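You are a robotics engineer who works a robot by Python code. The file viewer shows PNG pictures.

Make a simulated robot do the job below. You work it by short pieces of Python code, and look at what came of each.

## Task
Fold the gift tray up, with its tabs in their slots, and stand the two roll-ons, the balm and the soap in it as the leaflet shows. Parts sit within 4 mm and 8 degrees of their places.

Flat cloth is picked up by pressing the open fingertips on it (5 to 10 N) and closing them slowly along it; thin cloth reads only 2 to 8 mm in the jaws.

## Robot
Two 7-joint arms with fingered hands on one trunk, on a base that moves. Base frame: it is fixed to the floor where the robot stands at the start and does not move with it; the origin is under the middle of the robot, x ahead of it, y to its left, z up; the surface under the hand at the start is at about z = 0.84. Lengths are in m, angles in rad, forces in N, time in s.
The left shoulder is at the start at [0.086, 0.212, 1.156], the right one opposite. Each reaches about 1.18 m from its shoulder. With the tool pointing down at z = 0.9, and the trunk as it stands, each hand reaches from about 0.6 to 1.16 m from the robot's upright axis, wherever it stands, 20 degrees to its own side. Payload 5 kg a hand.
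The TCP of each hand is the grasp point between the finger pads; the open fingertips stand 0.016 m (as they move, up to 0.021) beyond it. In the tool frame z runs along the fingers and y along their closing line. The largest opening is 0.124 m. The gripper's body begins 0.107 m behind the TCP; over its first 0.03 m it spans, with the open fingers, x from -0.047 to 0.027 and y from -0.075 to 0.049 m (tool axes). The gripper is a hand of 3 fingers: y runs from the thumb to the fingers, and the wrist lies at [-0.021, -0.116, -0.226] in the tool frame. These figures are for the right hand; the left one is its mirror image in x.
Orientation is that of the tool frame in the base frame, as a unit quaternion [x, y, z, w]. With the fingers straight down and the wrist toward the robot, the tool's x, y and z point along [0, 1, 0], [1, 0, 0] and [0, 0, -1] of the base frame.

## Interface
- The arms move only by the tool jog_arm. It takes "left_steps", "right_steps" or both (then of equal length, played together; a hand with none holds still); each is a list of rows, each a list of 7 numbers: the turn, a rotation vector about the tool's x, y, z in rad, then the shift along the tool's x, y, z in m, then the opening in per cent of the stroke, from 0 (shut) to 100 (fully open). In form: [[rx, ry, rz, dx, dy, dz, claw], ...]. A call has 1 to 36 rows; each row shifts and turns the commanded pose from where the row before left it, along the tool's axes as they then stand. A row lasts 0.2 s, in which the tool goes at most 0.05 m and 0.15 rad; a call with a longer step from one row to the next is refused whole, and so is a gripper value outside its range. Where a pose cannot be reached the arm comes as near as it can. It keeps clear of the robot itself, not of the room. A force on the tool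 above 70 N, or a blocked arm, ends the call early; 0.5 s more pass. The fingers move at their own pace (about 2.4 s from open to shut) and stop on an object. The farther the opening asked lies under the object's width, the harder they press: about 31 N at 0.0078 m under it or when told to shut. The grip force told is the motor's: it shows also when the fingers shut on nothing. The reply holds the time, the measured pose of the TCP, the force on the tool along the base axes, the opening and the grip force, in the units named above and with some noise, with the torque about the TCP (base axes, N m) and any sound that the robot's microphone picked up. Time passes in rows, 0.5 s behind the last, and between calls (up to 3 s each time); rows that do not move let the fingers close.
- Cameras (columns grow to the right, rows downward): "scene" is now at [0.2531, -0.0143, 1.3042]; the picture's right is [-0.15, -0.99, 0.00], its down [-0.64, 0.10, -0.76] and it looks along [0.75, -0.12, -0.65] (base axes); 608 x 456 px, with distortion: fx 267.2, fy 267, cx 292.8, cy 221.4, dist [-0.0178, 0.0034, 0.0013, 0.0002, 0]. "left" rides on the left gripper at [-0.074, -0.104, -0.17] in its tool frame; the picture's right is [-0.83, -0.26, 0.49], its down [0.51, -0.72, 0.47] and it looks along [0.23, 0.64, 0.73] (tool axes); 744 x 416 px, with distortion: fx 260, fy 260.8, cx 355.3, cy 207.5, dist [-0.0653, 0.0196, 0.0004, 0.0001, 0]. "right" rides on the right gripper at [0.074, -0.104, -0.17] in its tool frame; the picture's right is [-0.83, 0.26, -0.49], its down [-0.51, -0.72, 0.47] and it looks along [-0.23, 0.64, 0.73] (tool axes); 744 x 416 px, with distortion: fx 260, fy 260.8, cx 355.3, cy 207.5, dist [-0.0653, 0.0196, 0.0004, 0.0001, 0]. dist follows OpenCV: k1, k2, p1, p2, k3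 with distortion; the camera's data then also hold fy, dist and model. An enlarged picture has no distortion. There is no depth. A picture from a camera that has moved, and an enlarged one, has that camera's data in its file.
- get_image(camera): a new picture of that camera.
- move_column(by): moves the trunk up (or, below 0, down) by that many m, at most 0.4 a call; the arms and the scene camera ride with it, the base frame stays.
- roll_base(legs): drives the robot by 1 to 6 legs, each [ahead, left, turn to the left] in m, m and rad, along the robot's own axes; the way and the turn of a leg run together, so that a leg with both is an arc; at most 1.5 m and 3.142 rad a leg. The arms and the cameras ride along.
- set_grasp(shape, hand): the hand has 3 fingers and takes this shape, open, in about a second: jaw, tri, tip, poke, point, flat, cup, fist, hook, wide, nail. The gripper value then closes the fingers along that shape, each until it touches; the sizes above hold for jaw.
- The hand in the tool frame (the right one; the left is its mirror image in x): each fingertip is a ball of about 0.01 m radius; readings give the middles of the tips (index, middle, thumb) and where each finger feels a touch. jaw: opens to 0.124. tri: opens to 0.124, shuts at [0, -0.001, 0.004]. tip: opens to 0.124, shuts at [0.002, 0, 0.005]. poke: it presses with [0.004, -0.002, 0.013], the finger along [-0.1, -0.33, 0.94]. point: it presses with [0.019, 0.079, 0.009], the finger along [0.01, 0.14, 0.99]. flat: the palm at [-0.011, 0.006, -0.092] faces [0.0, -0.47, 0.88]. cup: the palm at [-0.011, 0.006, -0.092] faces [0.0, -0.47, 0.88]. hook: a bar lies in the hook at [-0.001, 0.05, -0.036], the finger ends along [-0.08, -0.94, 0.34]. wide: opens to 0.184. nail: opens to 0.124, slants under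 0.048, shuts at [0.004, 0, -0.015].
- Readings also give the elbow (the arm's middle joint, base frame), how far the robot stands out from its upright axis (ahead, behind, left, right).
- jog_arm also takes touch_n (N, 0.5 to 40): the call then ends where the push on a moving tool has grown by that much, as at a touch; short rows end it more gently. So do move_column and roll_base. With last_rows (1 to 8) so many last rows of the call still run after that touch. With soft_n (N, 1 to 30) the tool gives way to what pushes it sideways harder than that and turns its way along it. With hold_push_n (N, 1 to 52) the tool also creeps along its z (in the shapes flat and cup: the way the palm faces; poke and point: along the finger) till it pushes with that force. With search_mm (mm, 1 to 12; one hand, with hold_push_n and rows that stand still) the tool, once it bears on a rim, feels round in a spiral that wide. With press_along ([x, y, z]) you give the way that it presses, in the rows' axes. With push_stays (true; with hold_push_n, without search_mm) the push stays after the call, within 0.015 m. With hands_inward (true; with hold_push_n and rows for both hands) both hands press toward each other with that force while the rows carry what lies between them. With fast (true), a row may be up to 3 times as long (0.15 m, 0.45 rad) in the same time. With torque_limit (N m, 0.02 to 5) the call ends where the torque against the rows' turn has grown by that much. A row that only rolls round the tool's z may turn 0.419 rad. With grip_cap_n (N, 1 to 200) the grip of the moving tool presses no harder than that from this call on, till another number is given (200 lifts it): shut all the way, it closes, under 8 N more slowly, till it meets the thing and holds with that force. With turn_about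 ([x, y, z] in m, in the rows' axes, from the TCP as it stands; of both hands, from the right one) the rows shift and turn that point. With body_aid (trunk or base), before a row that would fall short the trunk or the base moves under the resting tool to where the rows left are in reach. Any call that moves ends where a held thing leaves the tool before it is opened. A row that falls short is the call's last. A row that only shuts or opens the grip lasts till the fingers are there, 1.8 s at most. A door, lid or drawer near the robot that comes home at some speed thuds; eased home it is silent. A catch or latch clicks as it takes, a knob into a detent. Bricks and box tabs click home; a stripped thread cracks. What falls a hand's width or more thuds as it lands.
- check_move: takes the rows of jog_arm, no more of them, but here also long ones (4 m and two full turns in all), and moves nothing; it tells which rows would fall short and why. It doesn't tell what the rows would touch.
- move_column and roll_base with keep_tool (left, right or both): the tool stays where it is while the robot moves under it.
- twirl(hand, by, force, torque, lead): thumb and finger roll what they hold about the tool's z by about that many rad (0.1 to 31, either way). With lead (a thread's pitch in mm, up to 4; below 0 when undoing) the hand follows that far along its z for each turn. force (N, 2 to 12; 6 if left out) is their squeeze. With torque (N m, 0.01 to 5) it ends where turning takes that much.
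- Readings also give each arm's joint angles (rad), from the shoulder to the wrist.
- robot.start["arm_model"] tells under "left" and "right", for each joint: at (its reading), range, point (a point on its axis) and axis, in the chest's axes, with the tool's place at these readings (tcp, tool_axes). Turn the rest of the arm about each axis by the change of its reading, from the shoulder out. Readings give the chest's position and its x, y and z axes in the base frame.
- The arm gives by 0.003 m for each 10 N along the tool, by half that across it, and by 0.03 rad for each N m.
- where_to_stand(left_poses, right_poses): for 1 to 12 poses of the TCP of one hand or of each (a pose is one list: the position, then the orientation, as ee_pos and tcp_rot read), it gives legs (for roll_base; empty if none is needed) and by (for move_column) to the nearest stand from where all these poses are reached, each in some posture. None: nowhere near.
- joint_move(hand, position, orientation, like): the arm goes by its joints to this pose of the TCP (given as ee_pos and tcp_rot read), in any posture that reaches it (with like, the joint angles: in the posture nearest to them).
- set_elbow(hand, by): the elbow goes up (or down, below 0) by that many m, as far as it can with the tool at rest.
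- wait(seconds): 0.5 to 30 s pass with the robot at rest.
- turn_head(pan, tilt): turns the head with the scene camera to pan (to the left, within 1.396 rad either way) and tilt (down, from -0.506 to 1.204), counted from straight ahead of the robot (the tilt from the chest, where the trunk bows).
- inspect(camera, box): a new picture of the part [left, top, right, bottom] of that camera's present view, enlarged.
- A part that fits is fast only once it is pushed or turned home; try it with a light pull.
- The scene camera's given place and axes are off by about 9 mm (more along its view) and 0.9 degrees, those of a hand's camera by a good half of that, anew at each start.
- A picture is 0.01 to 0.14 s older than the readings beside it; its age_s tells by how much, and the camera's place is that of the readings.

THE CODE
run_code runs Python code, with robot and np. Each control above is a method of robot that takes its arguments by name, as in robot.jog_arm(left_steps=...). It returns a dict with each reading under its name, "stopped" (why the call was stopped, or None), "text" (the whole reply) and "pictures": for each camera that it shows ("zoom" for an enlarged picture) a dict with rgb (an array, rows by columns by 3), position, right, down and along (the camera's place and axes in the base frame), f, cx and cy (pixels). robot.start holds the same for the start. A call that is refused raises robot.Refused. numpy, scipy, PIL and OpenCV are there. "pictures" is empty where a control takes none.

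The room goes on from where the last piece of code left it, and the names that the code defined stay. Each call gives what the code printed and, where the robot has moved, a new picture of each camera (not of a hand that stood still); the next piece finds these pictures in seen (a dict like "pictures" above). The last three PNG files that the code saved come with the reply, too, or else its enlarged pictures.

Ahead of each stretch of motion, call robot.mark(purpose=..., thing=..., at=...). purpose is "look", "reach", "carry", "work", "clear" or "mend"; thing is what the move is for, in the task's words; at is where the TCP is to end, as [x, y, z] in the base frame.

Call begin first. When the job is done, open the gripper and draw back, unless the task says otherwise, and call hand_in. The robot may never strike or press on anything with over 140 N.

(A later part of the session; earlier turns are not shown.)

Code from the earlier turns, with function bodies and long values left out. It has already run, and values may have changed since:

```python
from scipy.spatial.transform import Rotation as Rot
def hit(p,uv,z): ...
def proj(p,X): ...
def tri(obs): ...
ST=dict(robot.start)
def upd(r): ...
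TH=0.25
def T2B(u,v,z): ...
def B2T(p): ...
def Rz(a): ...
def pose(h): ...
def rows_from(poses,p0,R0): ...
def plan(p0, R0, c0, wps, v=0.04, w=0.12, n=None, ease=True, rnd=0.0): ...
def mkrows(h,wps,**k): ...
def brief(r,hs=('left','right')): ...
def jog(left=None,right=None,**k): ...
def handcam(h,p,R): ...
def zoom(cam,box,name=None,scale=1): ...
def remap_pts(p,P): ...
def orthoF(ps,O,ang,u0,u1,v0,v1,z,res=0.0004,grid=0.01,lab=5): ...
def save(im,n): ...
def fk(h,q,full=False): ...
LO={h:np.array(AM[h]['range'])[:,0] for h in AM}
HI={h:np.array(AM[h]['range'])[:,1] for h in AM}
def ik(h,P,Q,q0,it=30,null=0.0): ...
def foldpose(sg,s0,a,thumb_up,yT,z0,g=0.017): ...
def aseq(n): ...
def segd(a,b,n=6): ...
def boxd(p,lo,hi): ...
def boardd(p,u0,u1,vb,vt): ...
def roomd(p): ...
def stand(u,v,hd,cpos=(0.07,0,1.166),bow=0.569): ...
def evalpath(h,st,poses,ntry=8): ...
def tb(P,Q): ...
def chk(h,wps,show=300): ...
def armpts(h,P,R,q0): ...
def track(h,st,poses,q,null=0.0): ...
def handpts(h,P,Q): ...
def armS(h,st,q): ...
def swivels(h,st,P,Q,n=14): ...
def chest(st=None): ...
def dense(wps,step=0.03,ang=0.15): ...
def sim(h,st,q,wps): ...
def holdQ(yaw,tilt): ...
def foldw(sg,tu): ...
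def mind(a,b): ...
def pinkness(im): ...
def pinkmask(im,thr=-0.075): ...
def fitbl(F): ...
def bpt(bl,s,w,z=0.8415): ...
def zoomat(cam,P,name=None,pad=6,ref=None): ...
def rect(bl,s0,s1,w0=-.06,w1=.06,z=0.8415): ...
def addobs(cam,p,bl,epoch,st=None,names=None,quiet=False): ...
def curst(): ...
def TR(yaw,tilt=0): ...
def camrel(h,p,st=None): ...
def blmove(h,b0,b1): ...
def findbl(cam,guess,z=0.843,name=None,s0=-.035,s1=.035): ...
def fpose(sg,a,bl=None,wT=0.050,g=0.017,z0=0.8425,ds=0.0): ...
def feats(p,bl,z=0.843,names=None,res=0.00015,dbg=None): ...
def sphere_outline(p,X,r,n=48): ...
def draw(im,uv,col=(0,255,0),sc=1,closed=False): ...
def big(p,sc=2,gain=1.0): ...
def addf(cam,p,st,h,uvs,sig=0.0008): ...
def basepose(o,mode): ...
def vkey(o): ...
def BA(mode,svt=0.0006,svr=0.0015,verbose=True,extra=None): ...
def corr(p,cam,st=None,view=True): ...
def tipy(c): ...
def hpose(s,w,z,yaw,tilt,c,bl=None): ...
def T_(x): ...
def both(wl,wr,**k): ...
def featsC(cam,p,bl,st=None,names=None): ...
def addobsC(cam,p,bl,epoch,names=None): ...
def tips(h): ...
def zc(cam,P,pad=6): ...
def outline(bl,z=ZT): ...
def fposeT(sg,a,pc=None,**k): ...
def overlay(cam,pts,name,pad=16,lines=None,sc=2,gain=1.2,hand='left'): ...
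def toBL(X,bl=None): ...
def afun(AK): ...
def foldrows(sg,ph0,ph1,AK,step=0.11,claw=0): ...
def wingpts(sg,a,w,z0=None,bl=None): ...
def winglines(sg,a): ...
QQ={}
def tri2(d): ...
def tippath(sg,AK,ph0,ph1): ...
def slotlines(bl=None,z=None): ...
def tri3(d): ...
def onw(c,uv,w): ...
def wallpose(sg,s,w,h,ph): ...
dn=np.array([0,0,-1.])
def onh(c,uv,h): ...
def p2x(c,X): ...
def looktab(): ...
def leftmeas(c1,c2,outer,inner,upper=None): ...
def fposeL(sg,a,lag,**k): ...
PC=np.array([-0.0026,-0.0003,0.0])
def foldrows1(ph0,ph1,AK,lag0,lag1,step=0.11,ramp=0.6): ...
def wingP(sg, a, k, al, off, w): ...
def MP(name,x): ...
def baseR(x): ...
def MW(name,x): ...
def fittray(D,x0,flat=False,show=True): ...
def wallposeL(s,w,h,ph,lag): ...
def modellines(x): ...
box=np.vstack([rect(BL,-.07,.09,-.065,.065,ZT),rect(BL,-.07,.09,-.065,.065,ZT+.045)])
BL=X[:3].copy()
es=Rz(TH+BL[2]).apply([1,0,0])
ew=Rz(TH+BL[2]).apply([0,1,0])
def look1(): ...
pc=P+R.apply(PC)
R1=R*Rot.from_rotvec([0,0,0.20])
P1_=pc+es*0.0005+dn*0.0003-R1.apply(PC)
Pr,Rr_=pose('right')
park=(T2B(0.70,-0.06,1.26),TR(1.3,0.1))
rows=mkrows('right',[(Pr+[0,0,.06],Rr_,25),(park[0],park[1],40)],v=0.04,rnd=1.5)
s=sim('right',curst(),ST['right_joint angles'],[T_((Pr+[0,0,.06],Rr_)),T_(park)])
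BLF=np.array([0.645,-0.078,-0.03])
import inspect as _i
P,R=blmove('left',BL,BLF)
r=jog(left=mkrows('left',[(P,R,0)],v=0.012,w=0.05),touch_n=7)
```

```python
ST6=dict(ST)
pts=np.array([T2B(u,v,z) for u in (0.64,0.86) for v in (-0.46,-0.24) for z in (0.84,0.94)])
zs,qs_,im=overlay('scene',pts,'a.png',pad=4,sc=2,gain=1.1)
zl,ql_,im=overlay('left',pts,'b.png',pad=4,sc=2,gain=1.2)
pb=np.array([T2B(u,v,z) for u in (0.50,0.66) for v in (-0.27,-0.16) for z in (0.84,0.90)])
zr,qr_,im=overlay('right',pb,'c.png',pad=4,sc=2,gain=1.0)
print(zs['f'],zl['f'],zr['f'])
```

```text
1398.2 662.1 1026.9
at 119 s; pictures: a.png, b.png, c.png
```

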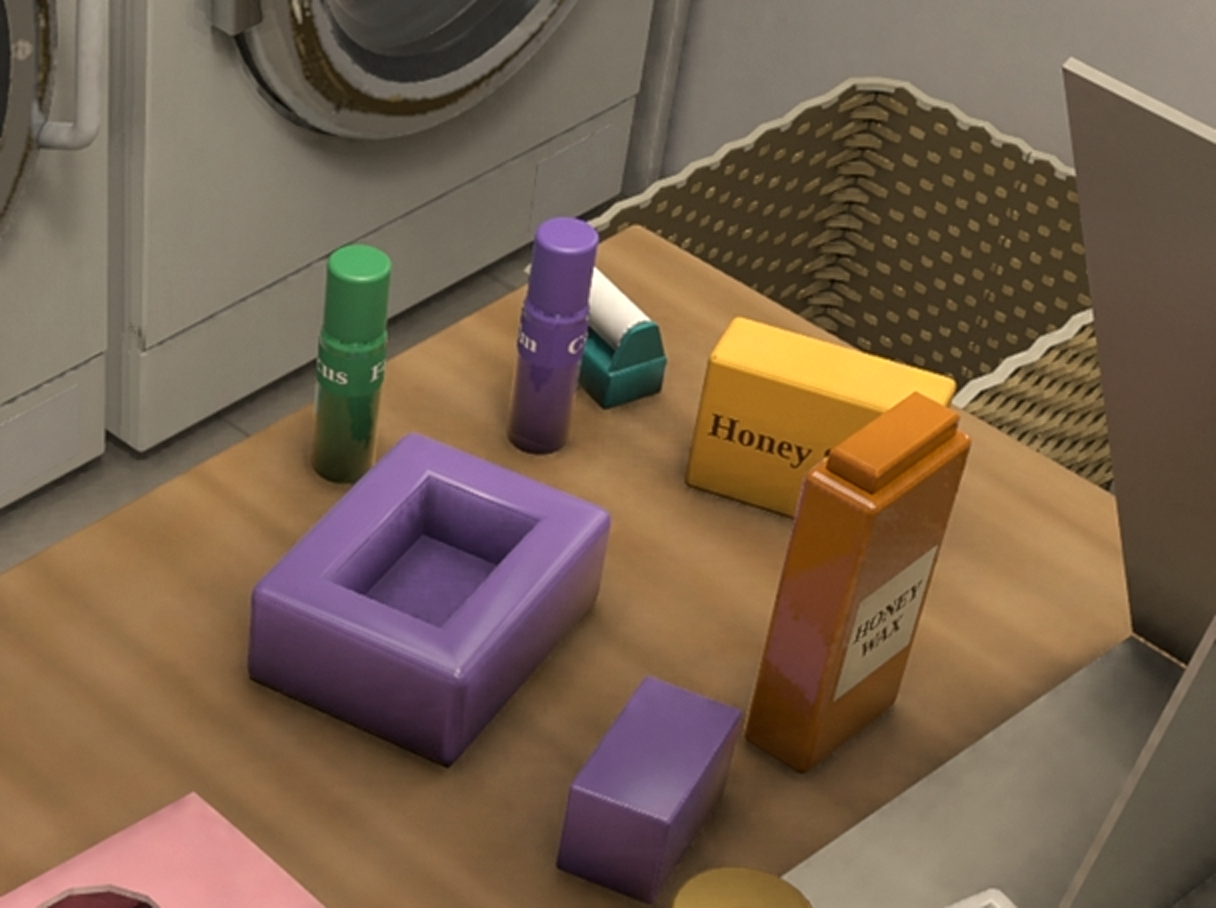

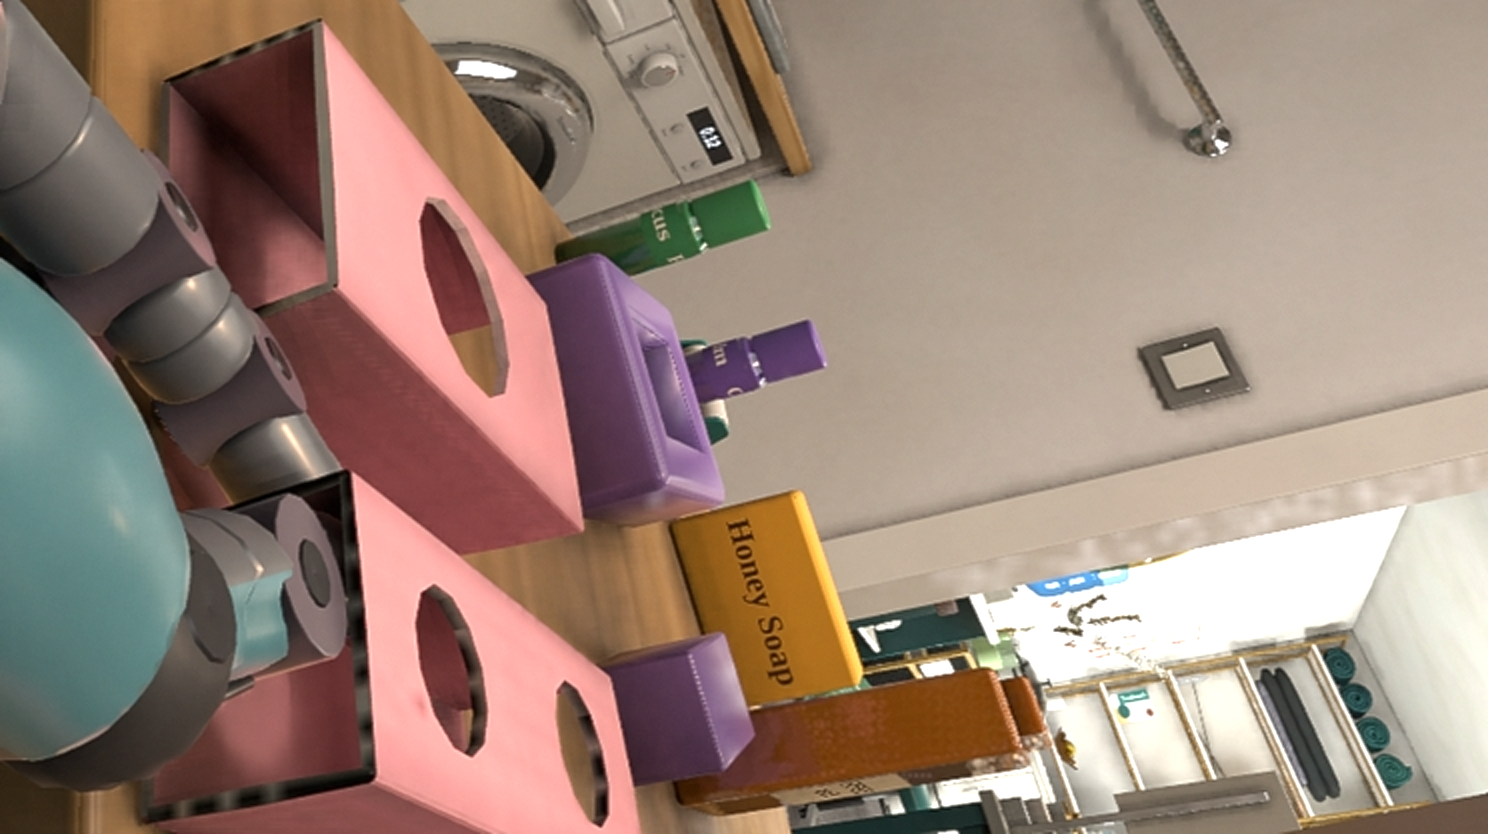

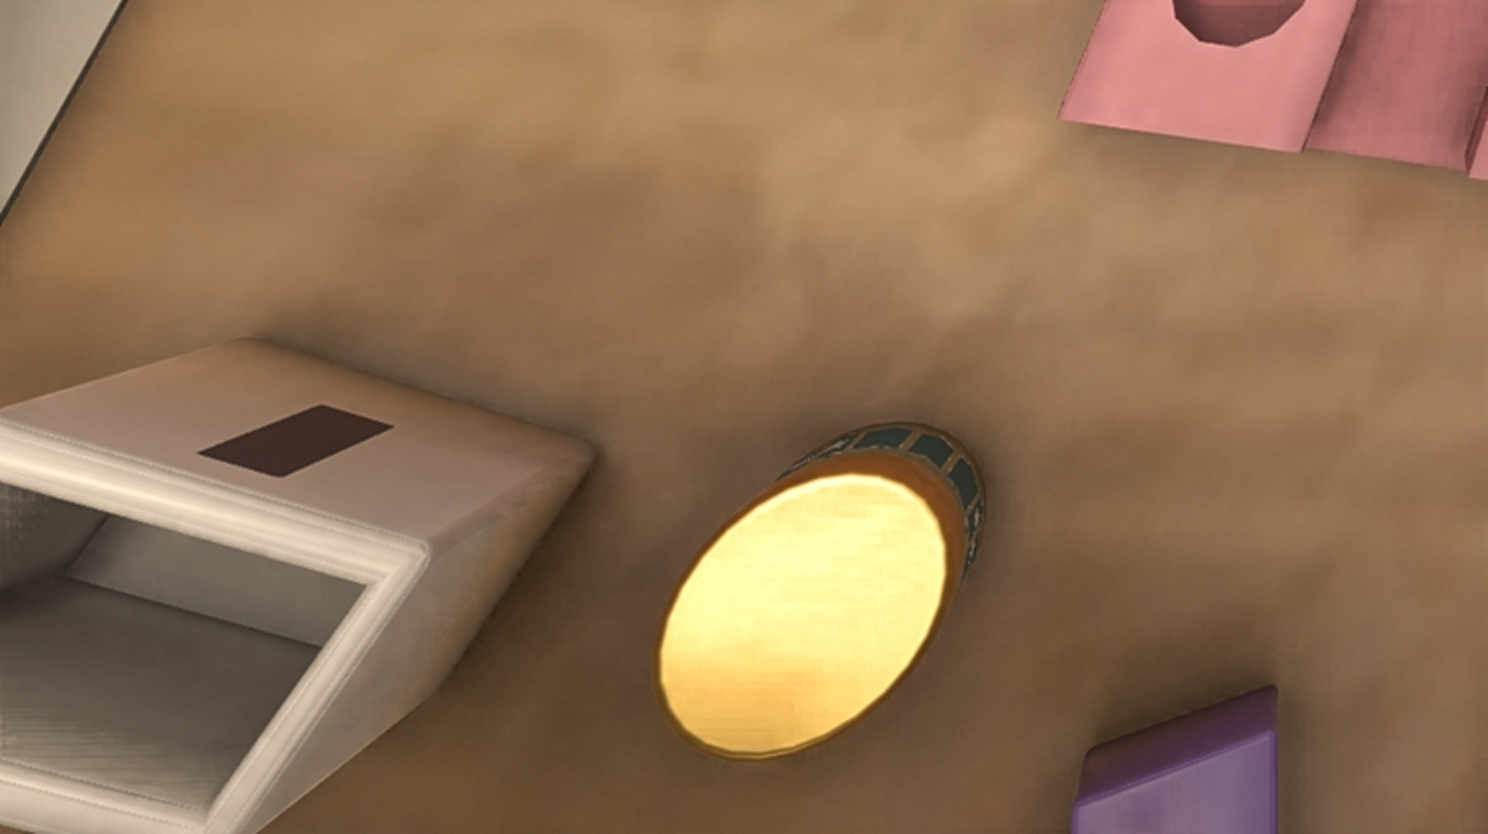

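```python
pb=np.array([T2B(u,v,z) for u in (0.48,0.72) for v in (-0.25,-0.02) for z in (0.84,0.90)])
zs2,qs2,im=overlay('scene',pb,'a.png',pad=2,sc=2,gain=1.1)
pb=np.array([T2B(u,v,z) for u in (0.52,0.62) for v in (-0.25,-0.17) for z in (0.84,0.91)])
zl2,ql2,im=overlay('left',pb,'b.png',pad=4,sc=2,gain=1.2)
h2=lambda uv:((np.array(uv,float)+0.5)/2-0.5)
def T3(*obs):
    X,e=tri([(p,h2(uv)) for p,uv in obs]);return np.round(B2T(X),4),np.round(e,4)
print('green top',T3((qs_,(359,263)),(ql_,(763,204))))
print('purple top',T3((qs_,(567,236)),(ql_,(819,344))))
print('green base',B2T(hit(qs_,h2((343,462)),0.842)),'purple base',B2T(hit(qs_,h2((539,434)),0.842)))
print('soap top corner',T3((qs_,(711,358)),(ql_,(797,492))),'bottom',T3((qs_,(686,483)),(ql_,(671,522))),B2T(hit(qs_,h2((686,483)),0.84)))
```

```text
green top (array([ 0.8362, -0.3229,  0.9246]), array([0.0001, 0.0001]))
purple top (array([ 0.802 , -0.388 ,  0.9242]), array([0.0001, 0.0001]))
green base [ 0.8372 -0.3245  0.842 ] purple base [ 0.8025 -0.3896  0.842 ]
soap top corner (array([ 0.7479, -0.4056,  0.8967]), array([0.0008, 0.0008])) bottom (array([ 0.7492, -0.4076,  0.8427]), array([0.0007, 0.0007])) [ 0.7504 -0.4105  0.84  ]
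at 119 s; pictures: a.png, b.png
```

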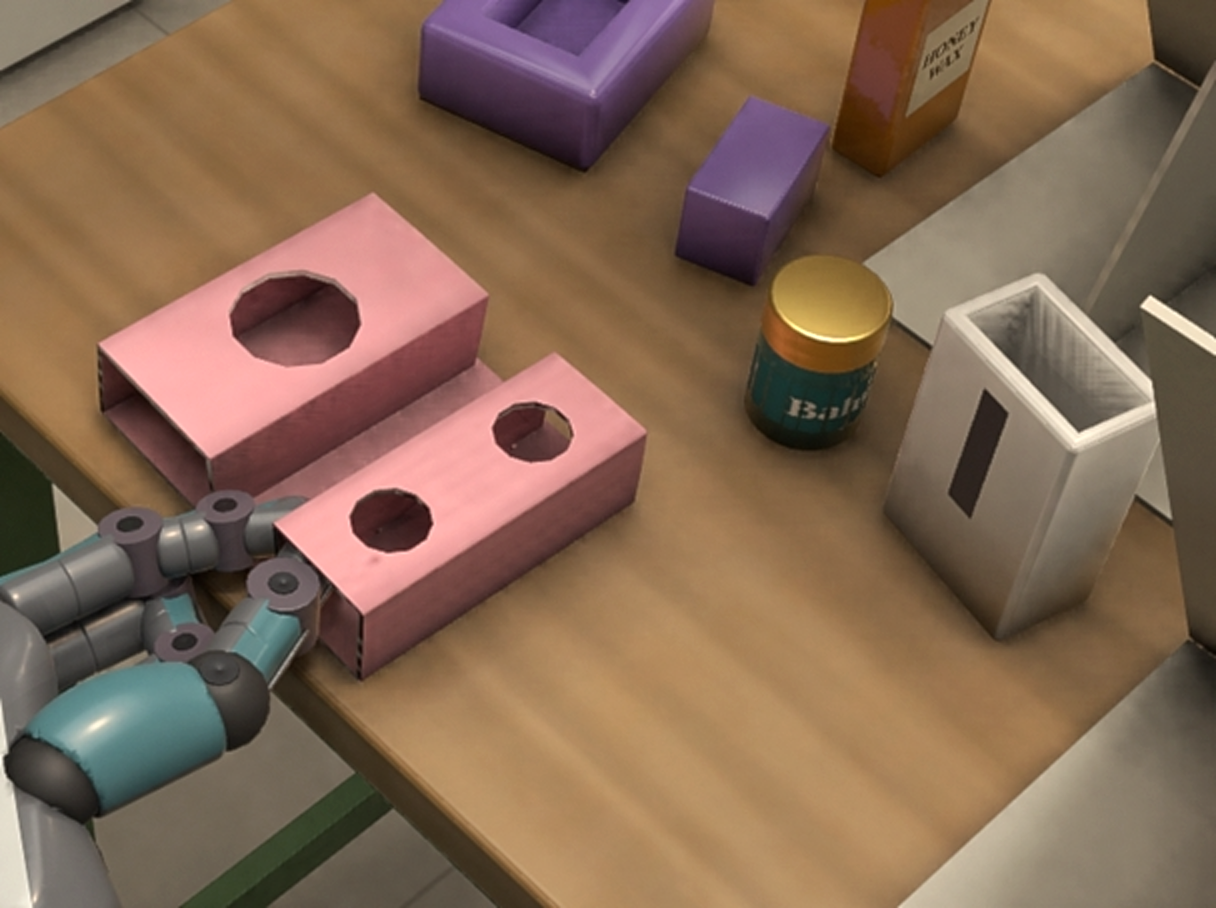

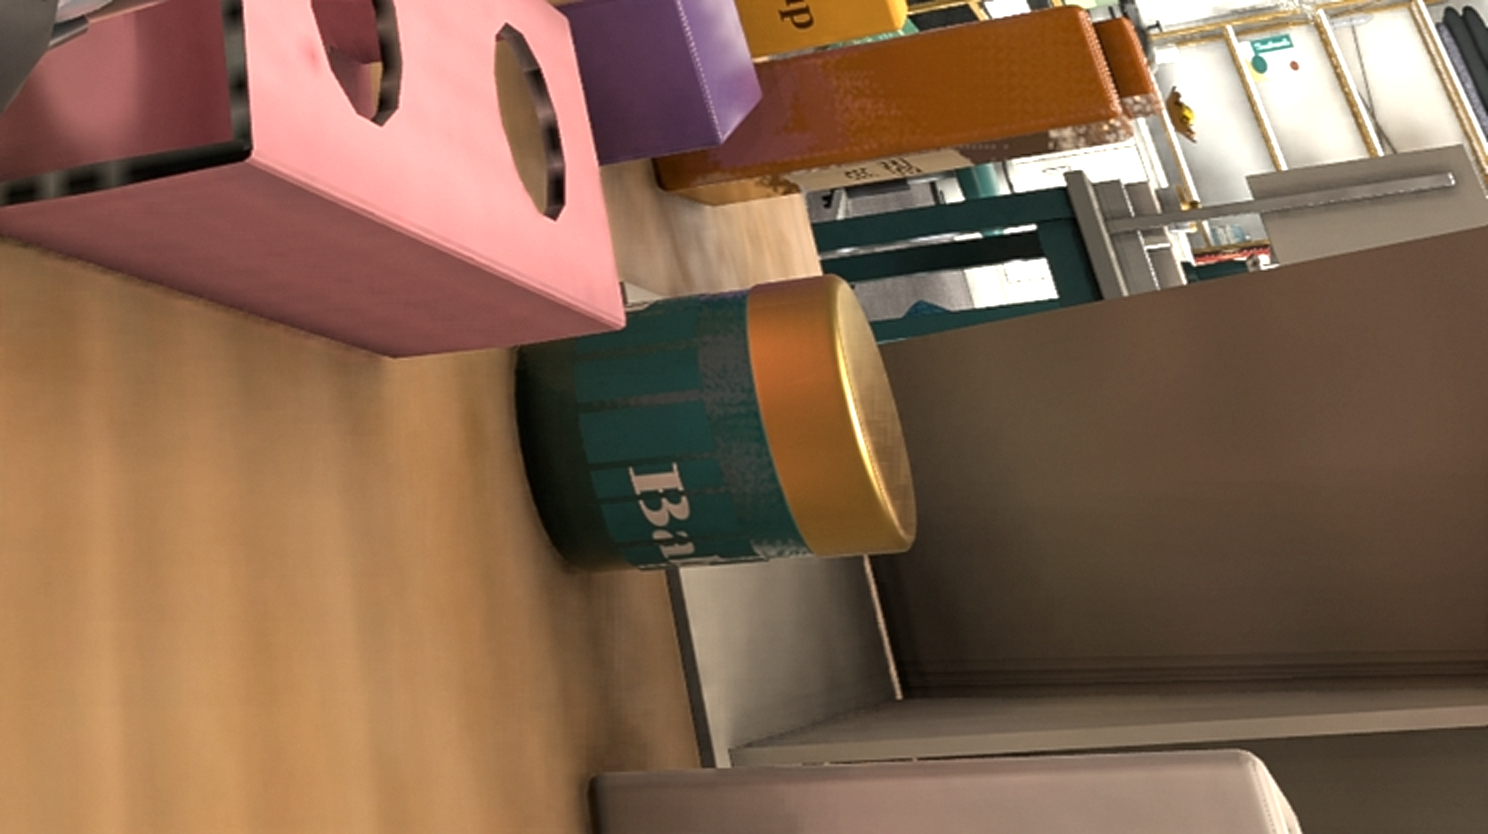

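```python
print('balm top',T3((qs2,(832,299)),(qr_,(804,616)),(ql2,(874,415))))
def cyl(u,v,r,z0,z1,n=33):
    a=np.linspace(0,2*np.pi,n);return [np.array([T2B(u+r*np.cos(t),v+r*np.sin(t),z) for t in a]) for z in(z0,z1)]
def obox(u,v,ang,L,W,z0,z1):
    c=[(u+np.cos(ang)*a*L/2-np.sin(ang)*b*W/2,v+np.sin(ang)*a*L/2+np.cos(ang)*b*W/2) for a,b in((1,1),(1,-1),(-1,-1),(-1,1),(1,1))]
    return [np.array([T2B(x,y,z) for x,y in c]) for z in(z0,z1)]+[np.array([T2B(x,y,z0),T2B(x,y,z1)]) for x,y in c[:4]]
H=lambda p,uv,z:np.round(B2T(hit(p,h2(uv),z)),4)
print('soap top',[H(qs_,x,0.8965) for x in((711,358),(737,317),(955,381))])
print('soap far top', T3((qs_,(955,381)),(ql_,(862,672))))
print('wax bottom',[H(qs_,x,0.84) for x in((746,741),(803,772),(895,706))], 'top',T3((qs_,(876,509)),(ql_,(1019,752))))
print('housing bottom',[H(qs2,x,0.84) for x in((884,511),(997,638),(1088,597))],'top',T3((qs2,(946,312)),(qr_,(431,548))))
print('pblock',[H(qs2,x,0.84) for x in((677,258),(755,285))],T3((qs2,(689,190)),(qr_,(1276,729))))
print('pbase',[H(qs_,x,0.84) for x in((249,679),(446,767),(598,603))])
print('roller',[H(qs_,x,0.84) for x in((605,408),(661,391))])
print('board corner',T3((qs_,(1066,62)),(qs_,(1066,62))) if 0 else '')
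```

```text
balm top (array([ 0.5676, -0.2116,  0.8972]), array([0.0007, 0.0011, 0.0011]))
soap top [array([ 0.7471, -0.4057,  0.8965]), array([ 0.7569, -0.4307,  0.8965]), array([ 0.6847, -0.4582,  0.8965])]
soap far top (array([ 0.6856, -0.4594,  0.8957]), array([0.0003, 0.0003]))
wax bottom [array([ 0.6485, -0.3229,  0.84  ]), array([ 0.6268, -0.3255,  0.84  ]), array([ 0.6272, -0.3731,  0.84  ])] top (array([ 0.6245, -0.3235,  0.9473]), array([0.0003, 0.0003]))
housing bottom [array([ 0.5192, -0.197 ,  0.84  ]), array([ 0.4608, -0.1834,  0.84  ]), array([ 0.4512, -0.2196,  0.84  ])] top (array([ 0.5199, -0.1966,  0.9383]), array([0.0006, 0.0006]))
pblock [array([ 0.6482, -0.2331,  0.84  ]), array([ 0.6196, -0.2446,  0.84  ])] (array([ 0.6501, -0.2343,  0.8729]), array([0.0007, 0.0007]))
pbase [array([ 0.7764, -0.2215,  0.84  ]), array([ 0.704 , -0.2403,  0.84  ]), array([ 0.7266, -0.3378,  0.84  ])]
roller [array([ 0.799 , -0.4215,  0.84  ]), array([ 0.7924, -0.4449,  0.84  ])]
board corner
at 119 s; pictures: none, as the robot has not moved
```

```python
IT=dict(green=[0.8365,-0.3235,0.0112,0.9245],purple=[0.802,-0.3885,0.0112,0.9245],balm=[0.5676,-0.2116,0.0205,0.897])
SO=[0.7158,-0.4325,0.366,0.080,0.029,0.84,0.897]
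def itlines():
    L=[]
    for k,(u,v,r,z) in IT.items():L+=cyl(u,v,r,0.84,z)
    return L+obox(*SO)
def ovl(z,q,lines,name,sc=2,gain=1.1):
    im=big(z,sc,gain)
    for l in lines:draw(im,proj(q,l),(0,255,255),sc)
    if name:save(im,name)
    return im
ovl(zs,qs_,itlines(),'a.png');ovl(zl2,ql2,itlines(),'b.png');ovl(zl,ql_,itlines(),'c.png');
```

```text
at 119 s; pictures: a.png, b.png, c.png
```

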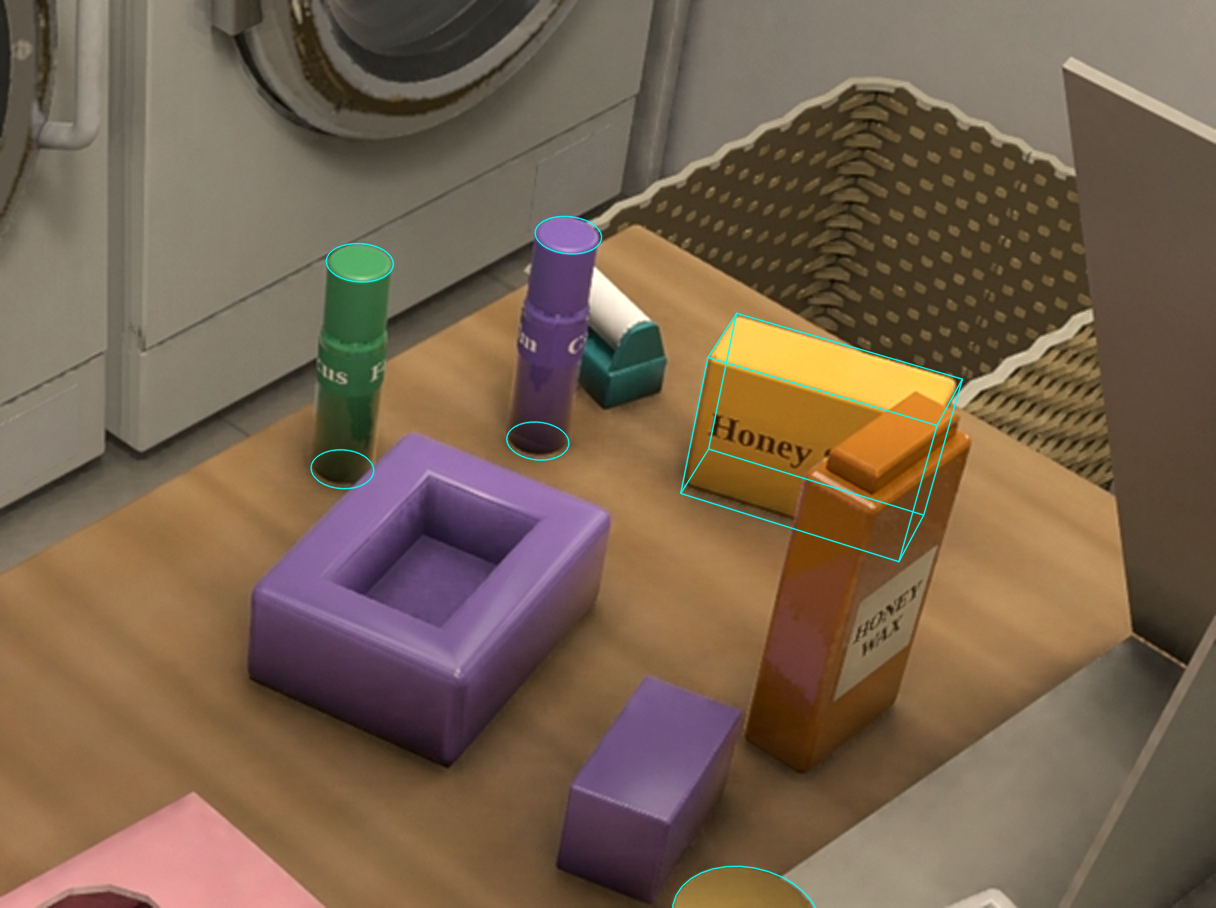

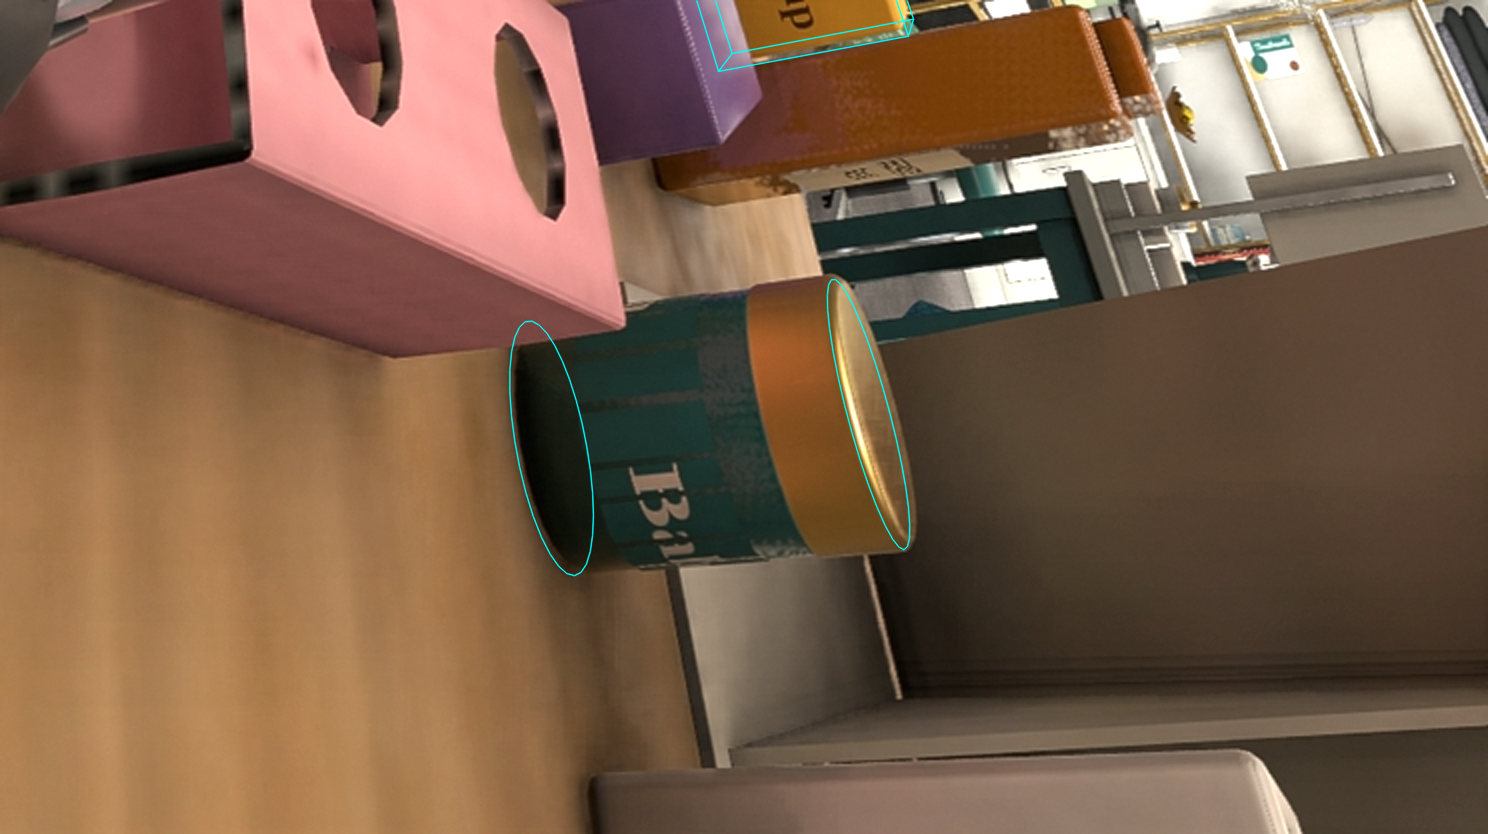

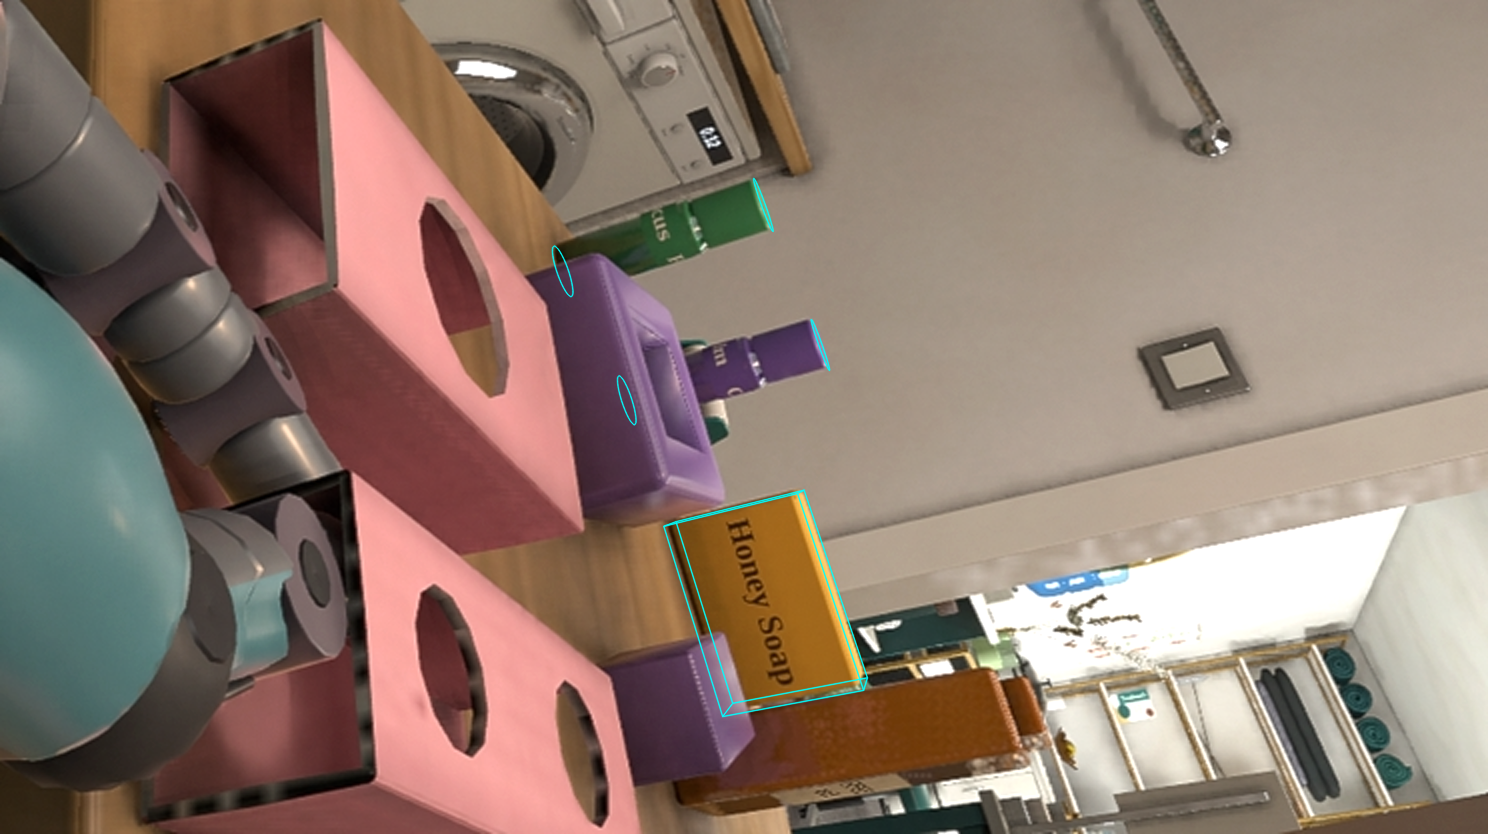

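```python
print(ST['chest position'],ST['chest axes'],ST['stands out'],ST['robot x, y, heading'],curst()[0],curst()[2])
print(LO['left'],HI['left'])
q0=np.array(ST['left_joint angles'])
P0,R0=pose('left')
Rr=R0*Rot.from_rotvec([0,0,0.2])
ewF=Rz(TH+BLF[2]).apply([0,1,0])
def seq(yb=-1.65,yr=-1.6,yp=-1.9):
    W=[];a=lambda u,v,z,y:W.append((T2B(u,v,z),TR(y)))
    a(.5676,-.2116,.95,yb);a(.5676,-.2116,.888,yb);a(.5676,-.2116,.95,yb);a(.694,-.078,.95,yb);a(.694,-.078,.89,yb);a(.694,-.078,.98,yb)
    a(.8365,-.3235,.98,yr);a(.8365,-.3235,.915,yr);a(.8365,-.3235,.99,yr);a(.605,-.045,.99,yp);a(.605,-.045,.918,yp);a(.605,-.045,.98,yp)
    a(.802,-.3885,.98,yr);a(.802,-.3885,.915,yr);a(.802,-.3885,.99,yr);a(.603,-.105,.99,yp);a(.603,-.105,.918,yp);a(.603,-.105,.98,yp)
    a(.7158,-.4325,.98,-2.776);a(.7158,-.4325,.885,-2.776);a(.7158,-.4325,.99,-2.776);a(.645,-.078,.99,-1.6);a(.645,-.078,.888,-1.6)
    return W
S0T=(0.12,0.35,-0.12)
cs=curst();hd0=np.arctan2(cs[1][1,0],cs[1][0,0]);S0T=(cs[2][0],cs[2][1],hd0);print(S0T)
def back(S1,u,v,z,yaw):
    d=Rz(S0T[2]-S1[2]).apply([u-S1[0],v-S1[1],0]);return T2B(S0T[0]+d[0],S0T[1]+d[1],z),TR(yaw+S0T[2]-S1[2])
for S1 in [(0.3,0.40,-0.7),(0.35,0.40,-0.85),(0.4,0.40,-0.9),(0.4,0.38,-1.0),(0.45,0.42,-1.0),(0.45,0.38,-1.1),(0.5,0.42,-1.1),(0.5,0.40,-1.25),(0.55,0.42,-1.3),(0.6,0.42,-1.4)]:
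    X0=back(S1,0.58,-0.18,1.0,-1.65)
    s0=sim('left',cs,q0,[T_((P0,Rr)),T_((P0+0.06*ewF,Rr)),T_((P0+0.08*ewF+[0,0,0.06],Rr)),T_(X0)])
    st=stand(*S1,cpos=(0.032,0,1.32),bow=0.345)
    s=sim('left',st,s0['q'][-1],[T_(w) for w in seq()])
    print(S1,np.round(B2T(X0[0]),2),'e0 %.4f'%np.max(s0['e']),'e %.4f cl %.3f mg %.2f sc %.2f'%(np.max(s['e']),s['cl'],s['mg'],s['sc']),'elbow min %.2f'%s['q'][:,3].min(),np.round(s['q'][0],2))
```

```text
[0.249, 0.2024, 1.3185] [[0.9337, 0.1204, -0.3373], [-0.1279, 0.9918, -0.0001], [0.3345, 0.0433, 0.9414]] [0.691, 0.26, 0.292, 0.714] [0.2204, 0.1969, 0.13] [0.1486 0.3474 1.3185] [0.1195 0.3492 0.    ]
[-1.1519 -0.4014 -2.5656  0.0349 -2.8623 -2.0071 -3.002 ] [2.9671 2.5656 2.5656 2.5133 2.8623 2.0071 3.002 ]
(np.float64(0.11950594180803195), np.float64(0.3491892035452632), np.float64(-0.12177225742090124))
(0.3, 0.4, -0.7) [0.67 0.02 1.  ] e0 0.0000 e 0.8196 cl 0.182 mg 0.02 sc 0.28 elbow min 0.05 [ 1.5   0.17 -1.36  1.78  0.83 -1.23  0.6 ]
(0.35, 0.4, -0.85) [0.68 0.07 1.  ] e0 0.0000 e 1.3392 cl 0.182 mg 0.02 sc 0.20 elbow min 0.05 [ 1.41  0.25 -1.27  1.89  0.73 -1.35  0.69]
(0.4, 0.4, -0.9) [0.65 0.06 1.  ] e0 0.0000 e 0.0460 cl 0.179 mg 0.02 sc 0.32 elbow min 0.07 [ 1.36  0.21 -1.25  1.92  0.65 -1.43  0.74]
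(0.4, 0.38, -1.0) [0.67 0.13 1.  ] e0 0.0000 e 0.0001 cl 0.182 mg 0.13 sc 0.36 elbow min 0.43 [ 1.3   0.33 -1.18  2.03  0.62 -1.49  0.77]
(0.45, 0.42, -1.0) [0.66 0.07 1.  ] e0 0.0000 e 1.4666 cl 0.182 mg 0.02 sc 0.20 elbow min 0.05 [ 1.31  0.2  -1.2   1.92  0.58 -1.5   0.78]
(0.45, 0.38, -1.1) [0.66 0.14 1.  ] e0 0.0000 e 0.0001 cl 0.182 mg 0.07 sc 0.38 elbow min 0.75 [ 1.24  0.32 -1.14  2.08  0.54 -1.58  0.83]
(0.5, 0.42, -1.1) [0.66 0.08 1.  ] e0 0.0000 e 0.0001 cl 0.182 mg 0.18 sc 0.36 elbow min 0.45 [ 1.26  0.19 -1.16  1.95  0.5  -1.59  0.83]
(0.5, 0.4, -1.25) [0.68 0.17 1.  ] e0 0.0000 e 0.0001 cl 0.182 mg 0.06 sc 0.38 elbow min 0.89 [ 1.19  0.34 -1.07  2.08  0.47 -1.66  0.88]
(0.55, 0.42, -1.3) [0.69 0.15 1.  ] e0 0.0000 e 0.0001 cl 0.182 mg 0.10 sc 0.37 elbow min 0.87 [ 1.18  0.27 -1.06  2.03  0.42 -1.69  0.9 ]
(0.6, 0.42, -1.4) [0.69 0.16 1.  ] e0 0.0000 e 0.0000 cl 0.173 mg 0.09 sc 0.36 elbow min 1.00 [ 1.14  0.25 -1.03  2.03  0.35 -1.76  0.93]
at 119 s; pictures: none, as the robot has not moved
```

```python
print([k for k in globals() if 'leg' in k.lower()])
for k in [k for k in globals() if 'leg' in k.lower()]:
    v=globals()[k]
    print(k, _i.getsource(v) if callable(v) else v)
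ps=corr(robot.get_image(camera='scene')['pictures']['scene'],'scene')
for uv in[(838,275),(700,235),(1130,440),(1215,345)]:
    try:print(uv,np.round(B2T(hit(ps,h2(uv),0.0)),2))
    except Exception as e:print(e)
print(B2T(ST['right_elbow']),B2T(ps['position']))
S1=(0.52,0.42,-1.18)
def fwd(S1,p):
    t=B2T(p);d=Rz(S1[2]-S0T[2]).apply([t[0]-S0T[0],t[1]-S0T[1],0]);return np.array([S1[0]+d[0],S1[1]+d[1],t[2]])
print(fwd(S1,ST['right_elbow']),fwd(S1,ST['right_ee_pos']),fwd(S1,ps['position']))
for yp in(-1.3,-1.6,-1.9,-2.2):
    X0=back(S1,0.58,-0.18,1.0,-1.65)
    s0=sim('left',cs,q0,[T_((P0,Rr)),T_((P0+0.06*ewF,Rr)),T_((P0+0.08*ewF+[0,0,0.06],Rr)),T_(X0)])
    st=stand(*S1,cpos=(0.032,0,1.32),bow=0.345)
    s=sim('left',st,s0['q'][-1],[T_(w) for w in seq(yp=yp)])
    print(yp,np.round(B2T(X0[0]),2),'e %.4f cl %.3f mg %.2f sc %.2f'%(np.max(s['e']),s['cl'],s['mg'],s['sc']),np.round(s['q'].min(0),2),np.round(s['q'].max(0),2))
print(robot.where_to_stand(left_poses=[[*map(float,p),*map(float,R.as_quat())] for p,R in [seq()[i] for i in(1,4,7,10,13,16,19,22)]])['text'])
```

```text
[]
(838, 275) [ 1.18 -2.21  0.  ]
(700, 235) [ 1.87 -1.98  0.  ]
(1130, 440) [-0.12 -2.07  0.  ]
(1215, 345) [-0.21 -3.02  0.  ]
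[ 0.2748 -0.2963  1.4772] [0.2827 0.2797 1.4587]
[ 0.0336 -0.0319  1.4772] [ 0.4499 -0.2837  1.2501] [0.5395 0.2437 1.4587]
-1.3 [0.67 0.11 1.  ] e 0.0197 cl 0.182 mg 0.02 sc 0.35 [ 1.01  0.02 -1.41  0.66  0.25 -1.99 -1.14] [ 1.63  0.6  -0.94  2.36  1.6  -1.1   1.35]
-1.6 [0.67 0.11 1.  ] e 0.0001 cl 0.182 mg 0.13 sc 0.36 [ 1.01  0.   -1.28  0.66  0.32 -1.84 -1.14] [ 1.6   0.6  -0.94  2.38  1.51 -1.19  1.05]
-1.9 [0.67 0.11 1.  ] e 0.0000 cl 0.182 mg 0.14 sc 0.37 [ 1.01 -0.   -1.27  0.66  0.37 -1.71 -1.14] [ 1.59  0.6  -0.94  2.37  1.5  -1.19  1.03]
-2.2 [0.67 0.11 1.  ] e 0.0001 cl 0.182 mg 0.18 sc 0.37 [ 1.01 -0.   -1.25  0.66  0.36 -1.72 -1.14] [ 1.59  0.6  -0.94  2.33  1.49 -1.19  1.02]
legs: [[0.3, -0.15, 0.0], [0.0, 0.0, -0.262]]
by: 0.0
at 119 s; pictures: scene
```

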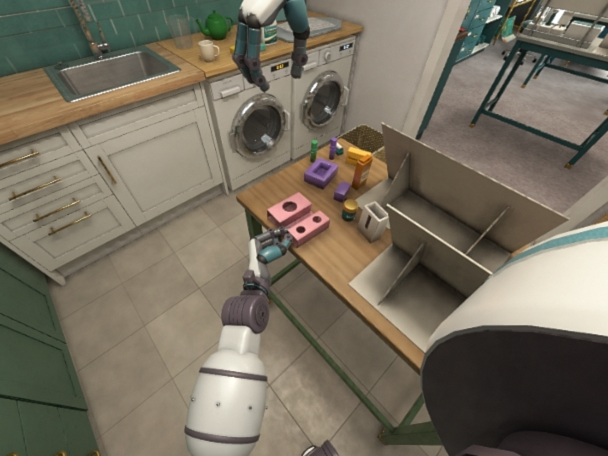

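```python
import linecache
print(blmove.__code__.co_filename)
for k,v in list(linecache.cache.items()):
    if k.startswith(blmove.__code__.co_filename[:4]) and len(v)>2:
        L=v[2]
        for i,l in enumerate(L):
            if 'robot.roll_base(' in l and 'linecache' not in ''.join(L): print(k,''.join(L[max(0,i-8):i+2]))
```

```text
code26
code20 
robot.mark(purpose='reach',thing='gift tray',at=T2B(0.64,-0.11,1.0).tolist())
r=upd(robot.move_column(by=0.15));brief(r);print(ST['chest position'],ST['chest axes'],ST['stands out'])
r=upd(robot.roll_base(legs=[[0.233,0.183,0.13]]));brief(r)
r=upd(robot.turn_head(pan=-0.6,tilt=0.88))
at 119 s; pictures: none, as the robot has not moved
```

```python
S1=(0.51,0.405,-1.18)
X0=back(S1,0.58,-0.18,1.0,-1.7)
s0=sim('left',cs,q0,[T_((P0,Rr)),T_((P0+0.06*ewF,Rr)),T_((P0+0.08*ewF+[0,0,0.06],Rr)),T_(X0)])
s=sim('left',stand(*S1,cpos=(0.032,0,1.32),bow=0.345),s0['q'][-1],[T_(w) for w in seq(yb=-1.7,yp=-2.0)])
print(np.round(B2T(X0[0]),2),'e %.4f cl %.3f mg %.2f sc %.2f'%(np.max(s['e']),s['cl'],s['mg'],s['sc']),np.round(s['q'].min(0),2),np.round(s['q'].max(0),2))
P0,R0=pose('left');Rr=R0*Rot.from_rotvec([0,0,0.2])
Pe=P0+0.055*ewF
robot.mark(purpose='clear',thing='gift tray',at=[float(x) for x in Pe])
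ps_=[(P0,R0,6),(P0,R0*Rot.from_rotvec([0,0,0.05]),10),(P0,R0*Rot.from_rotvec([0,0,0.13]),10),(P0+0.001*ewF,Rr,10)]+[(P0+d*ewF,Rr,10) for d in(0.005,0.012,0.022,0.034,0.047,0.055)]
r=jog(left=rows_from(ps_,P0,R0))
def traylines(bl,z=0.8781):
    f=lambda L:np.array([bpt(bl,s,w,zz) for s,w,zz in L])
    a=np.linspace(0,2*np.pi,25)
    L=[f([(s0_,-.06,z),(s1_,-.06,z),(s1_,.06,z),(s0_,.06,z),(s0_,-.06,z)]) for s0_,s1_ in((-0.0641,-0.0167),(0.0167,0.0821))]
    L+=[f([(s+r_*np.cos(t),w+r_*np.sin(t),z) for t in a]) for s,w,r_ in((-0.0404,.03,.013),(-0.0404,-.03,.013),(0.0494,0,.02225))]
    return L
z,q,im=overlay('right',rect(BLF,-0.07,0.09,-0.07,0.07,0.86),'a.png',pad=8,lines=traylines(BLF),gain=1.0)
z2,q2,im=overlay('left',np.vstack([rect(BLF,-0.07,0.09,0.05,0.07,0.84),rect(BLF,-0.07,0.09,-0.06,0.07,0.88)]),'b.png',pad=4)
```

```text
[0.66 0.12 1.  ] e 0.0001 cl 0.181 mg 0.12 sc 0.38 [ 1.02  0.06 -1.28  0.77  0.37 -1.7  -1.1 ] [ 1.58  0.65 -0.96  2.4   1.52 -1.19  1.05]
t 121.9 stopped: None
  left [0.7942 0.0111 0.8556] q [ 0.432  0.56  -0.456  0.54 ] F [0.5, -0.5, -0.2] T [0.01, 0.0, -0.01] open 0.0116 grip 0.1
  * left joints allow a turn about the tool's z of : [5.411, -2.793]
at 122 s; pictures: scene, left, a.png, b.png
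```

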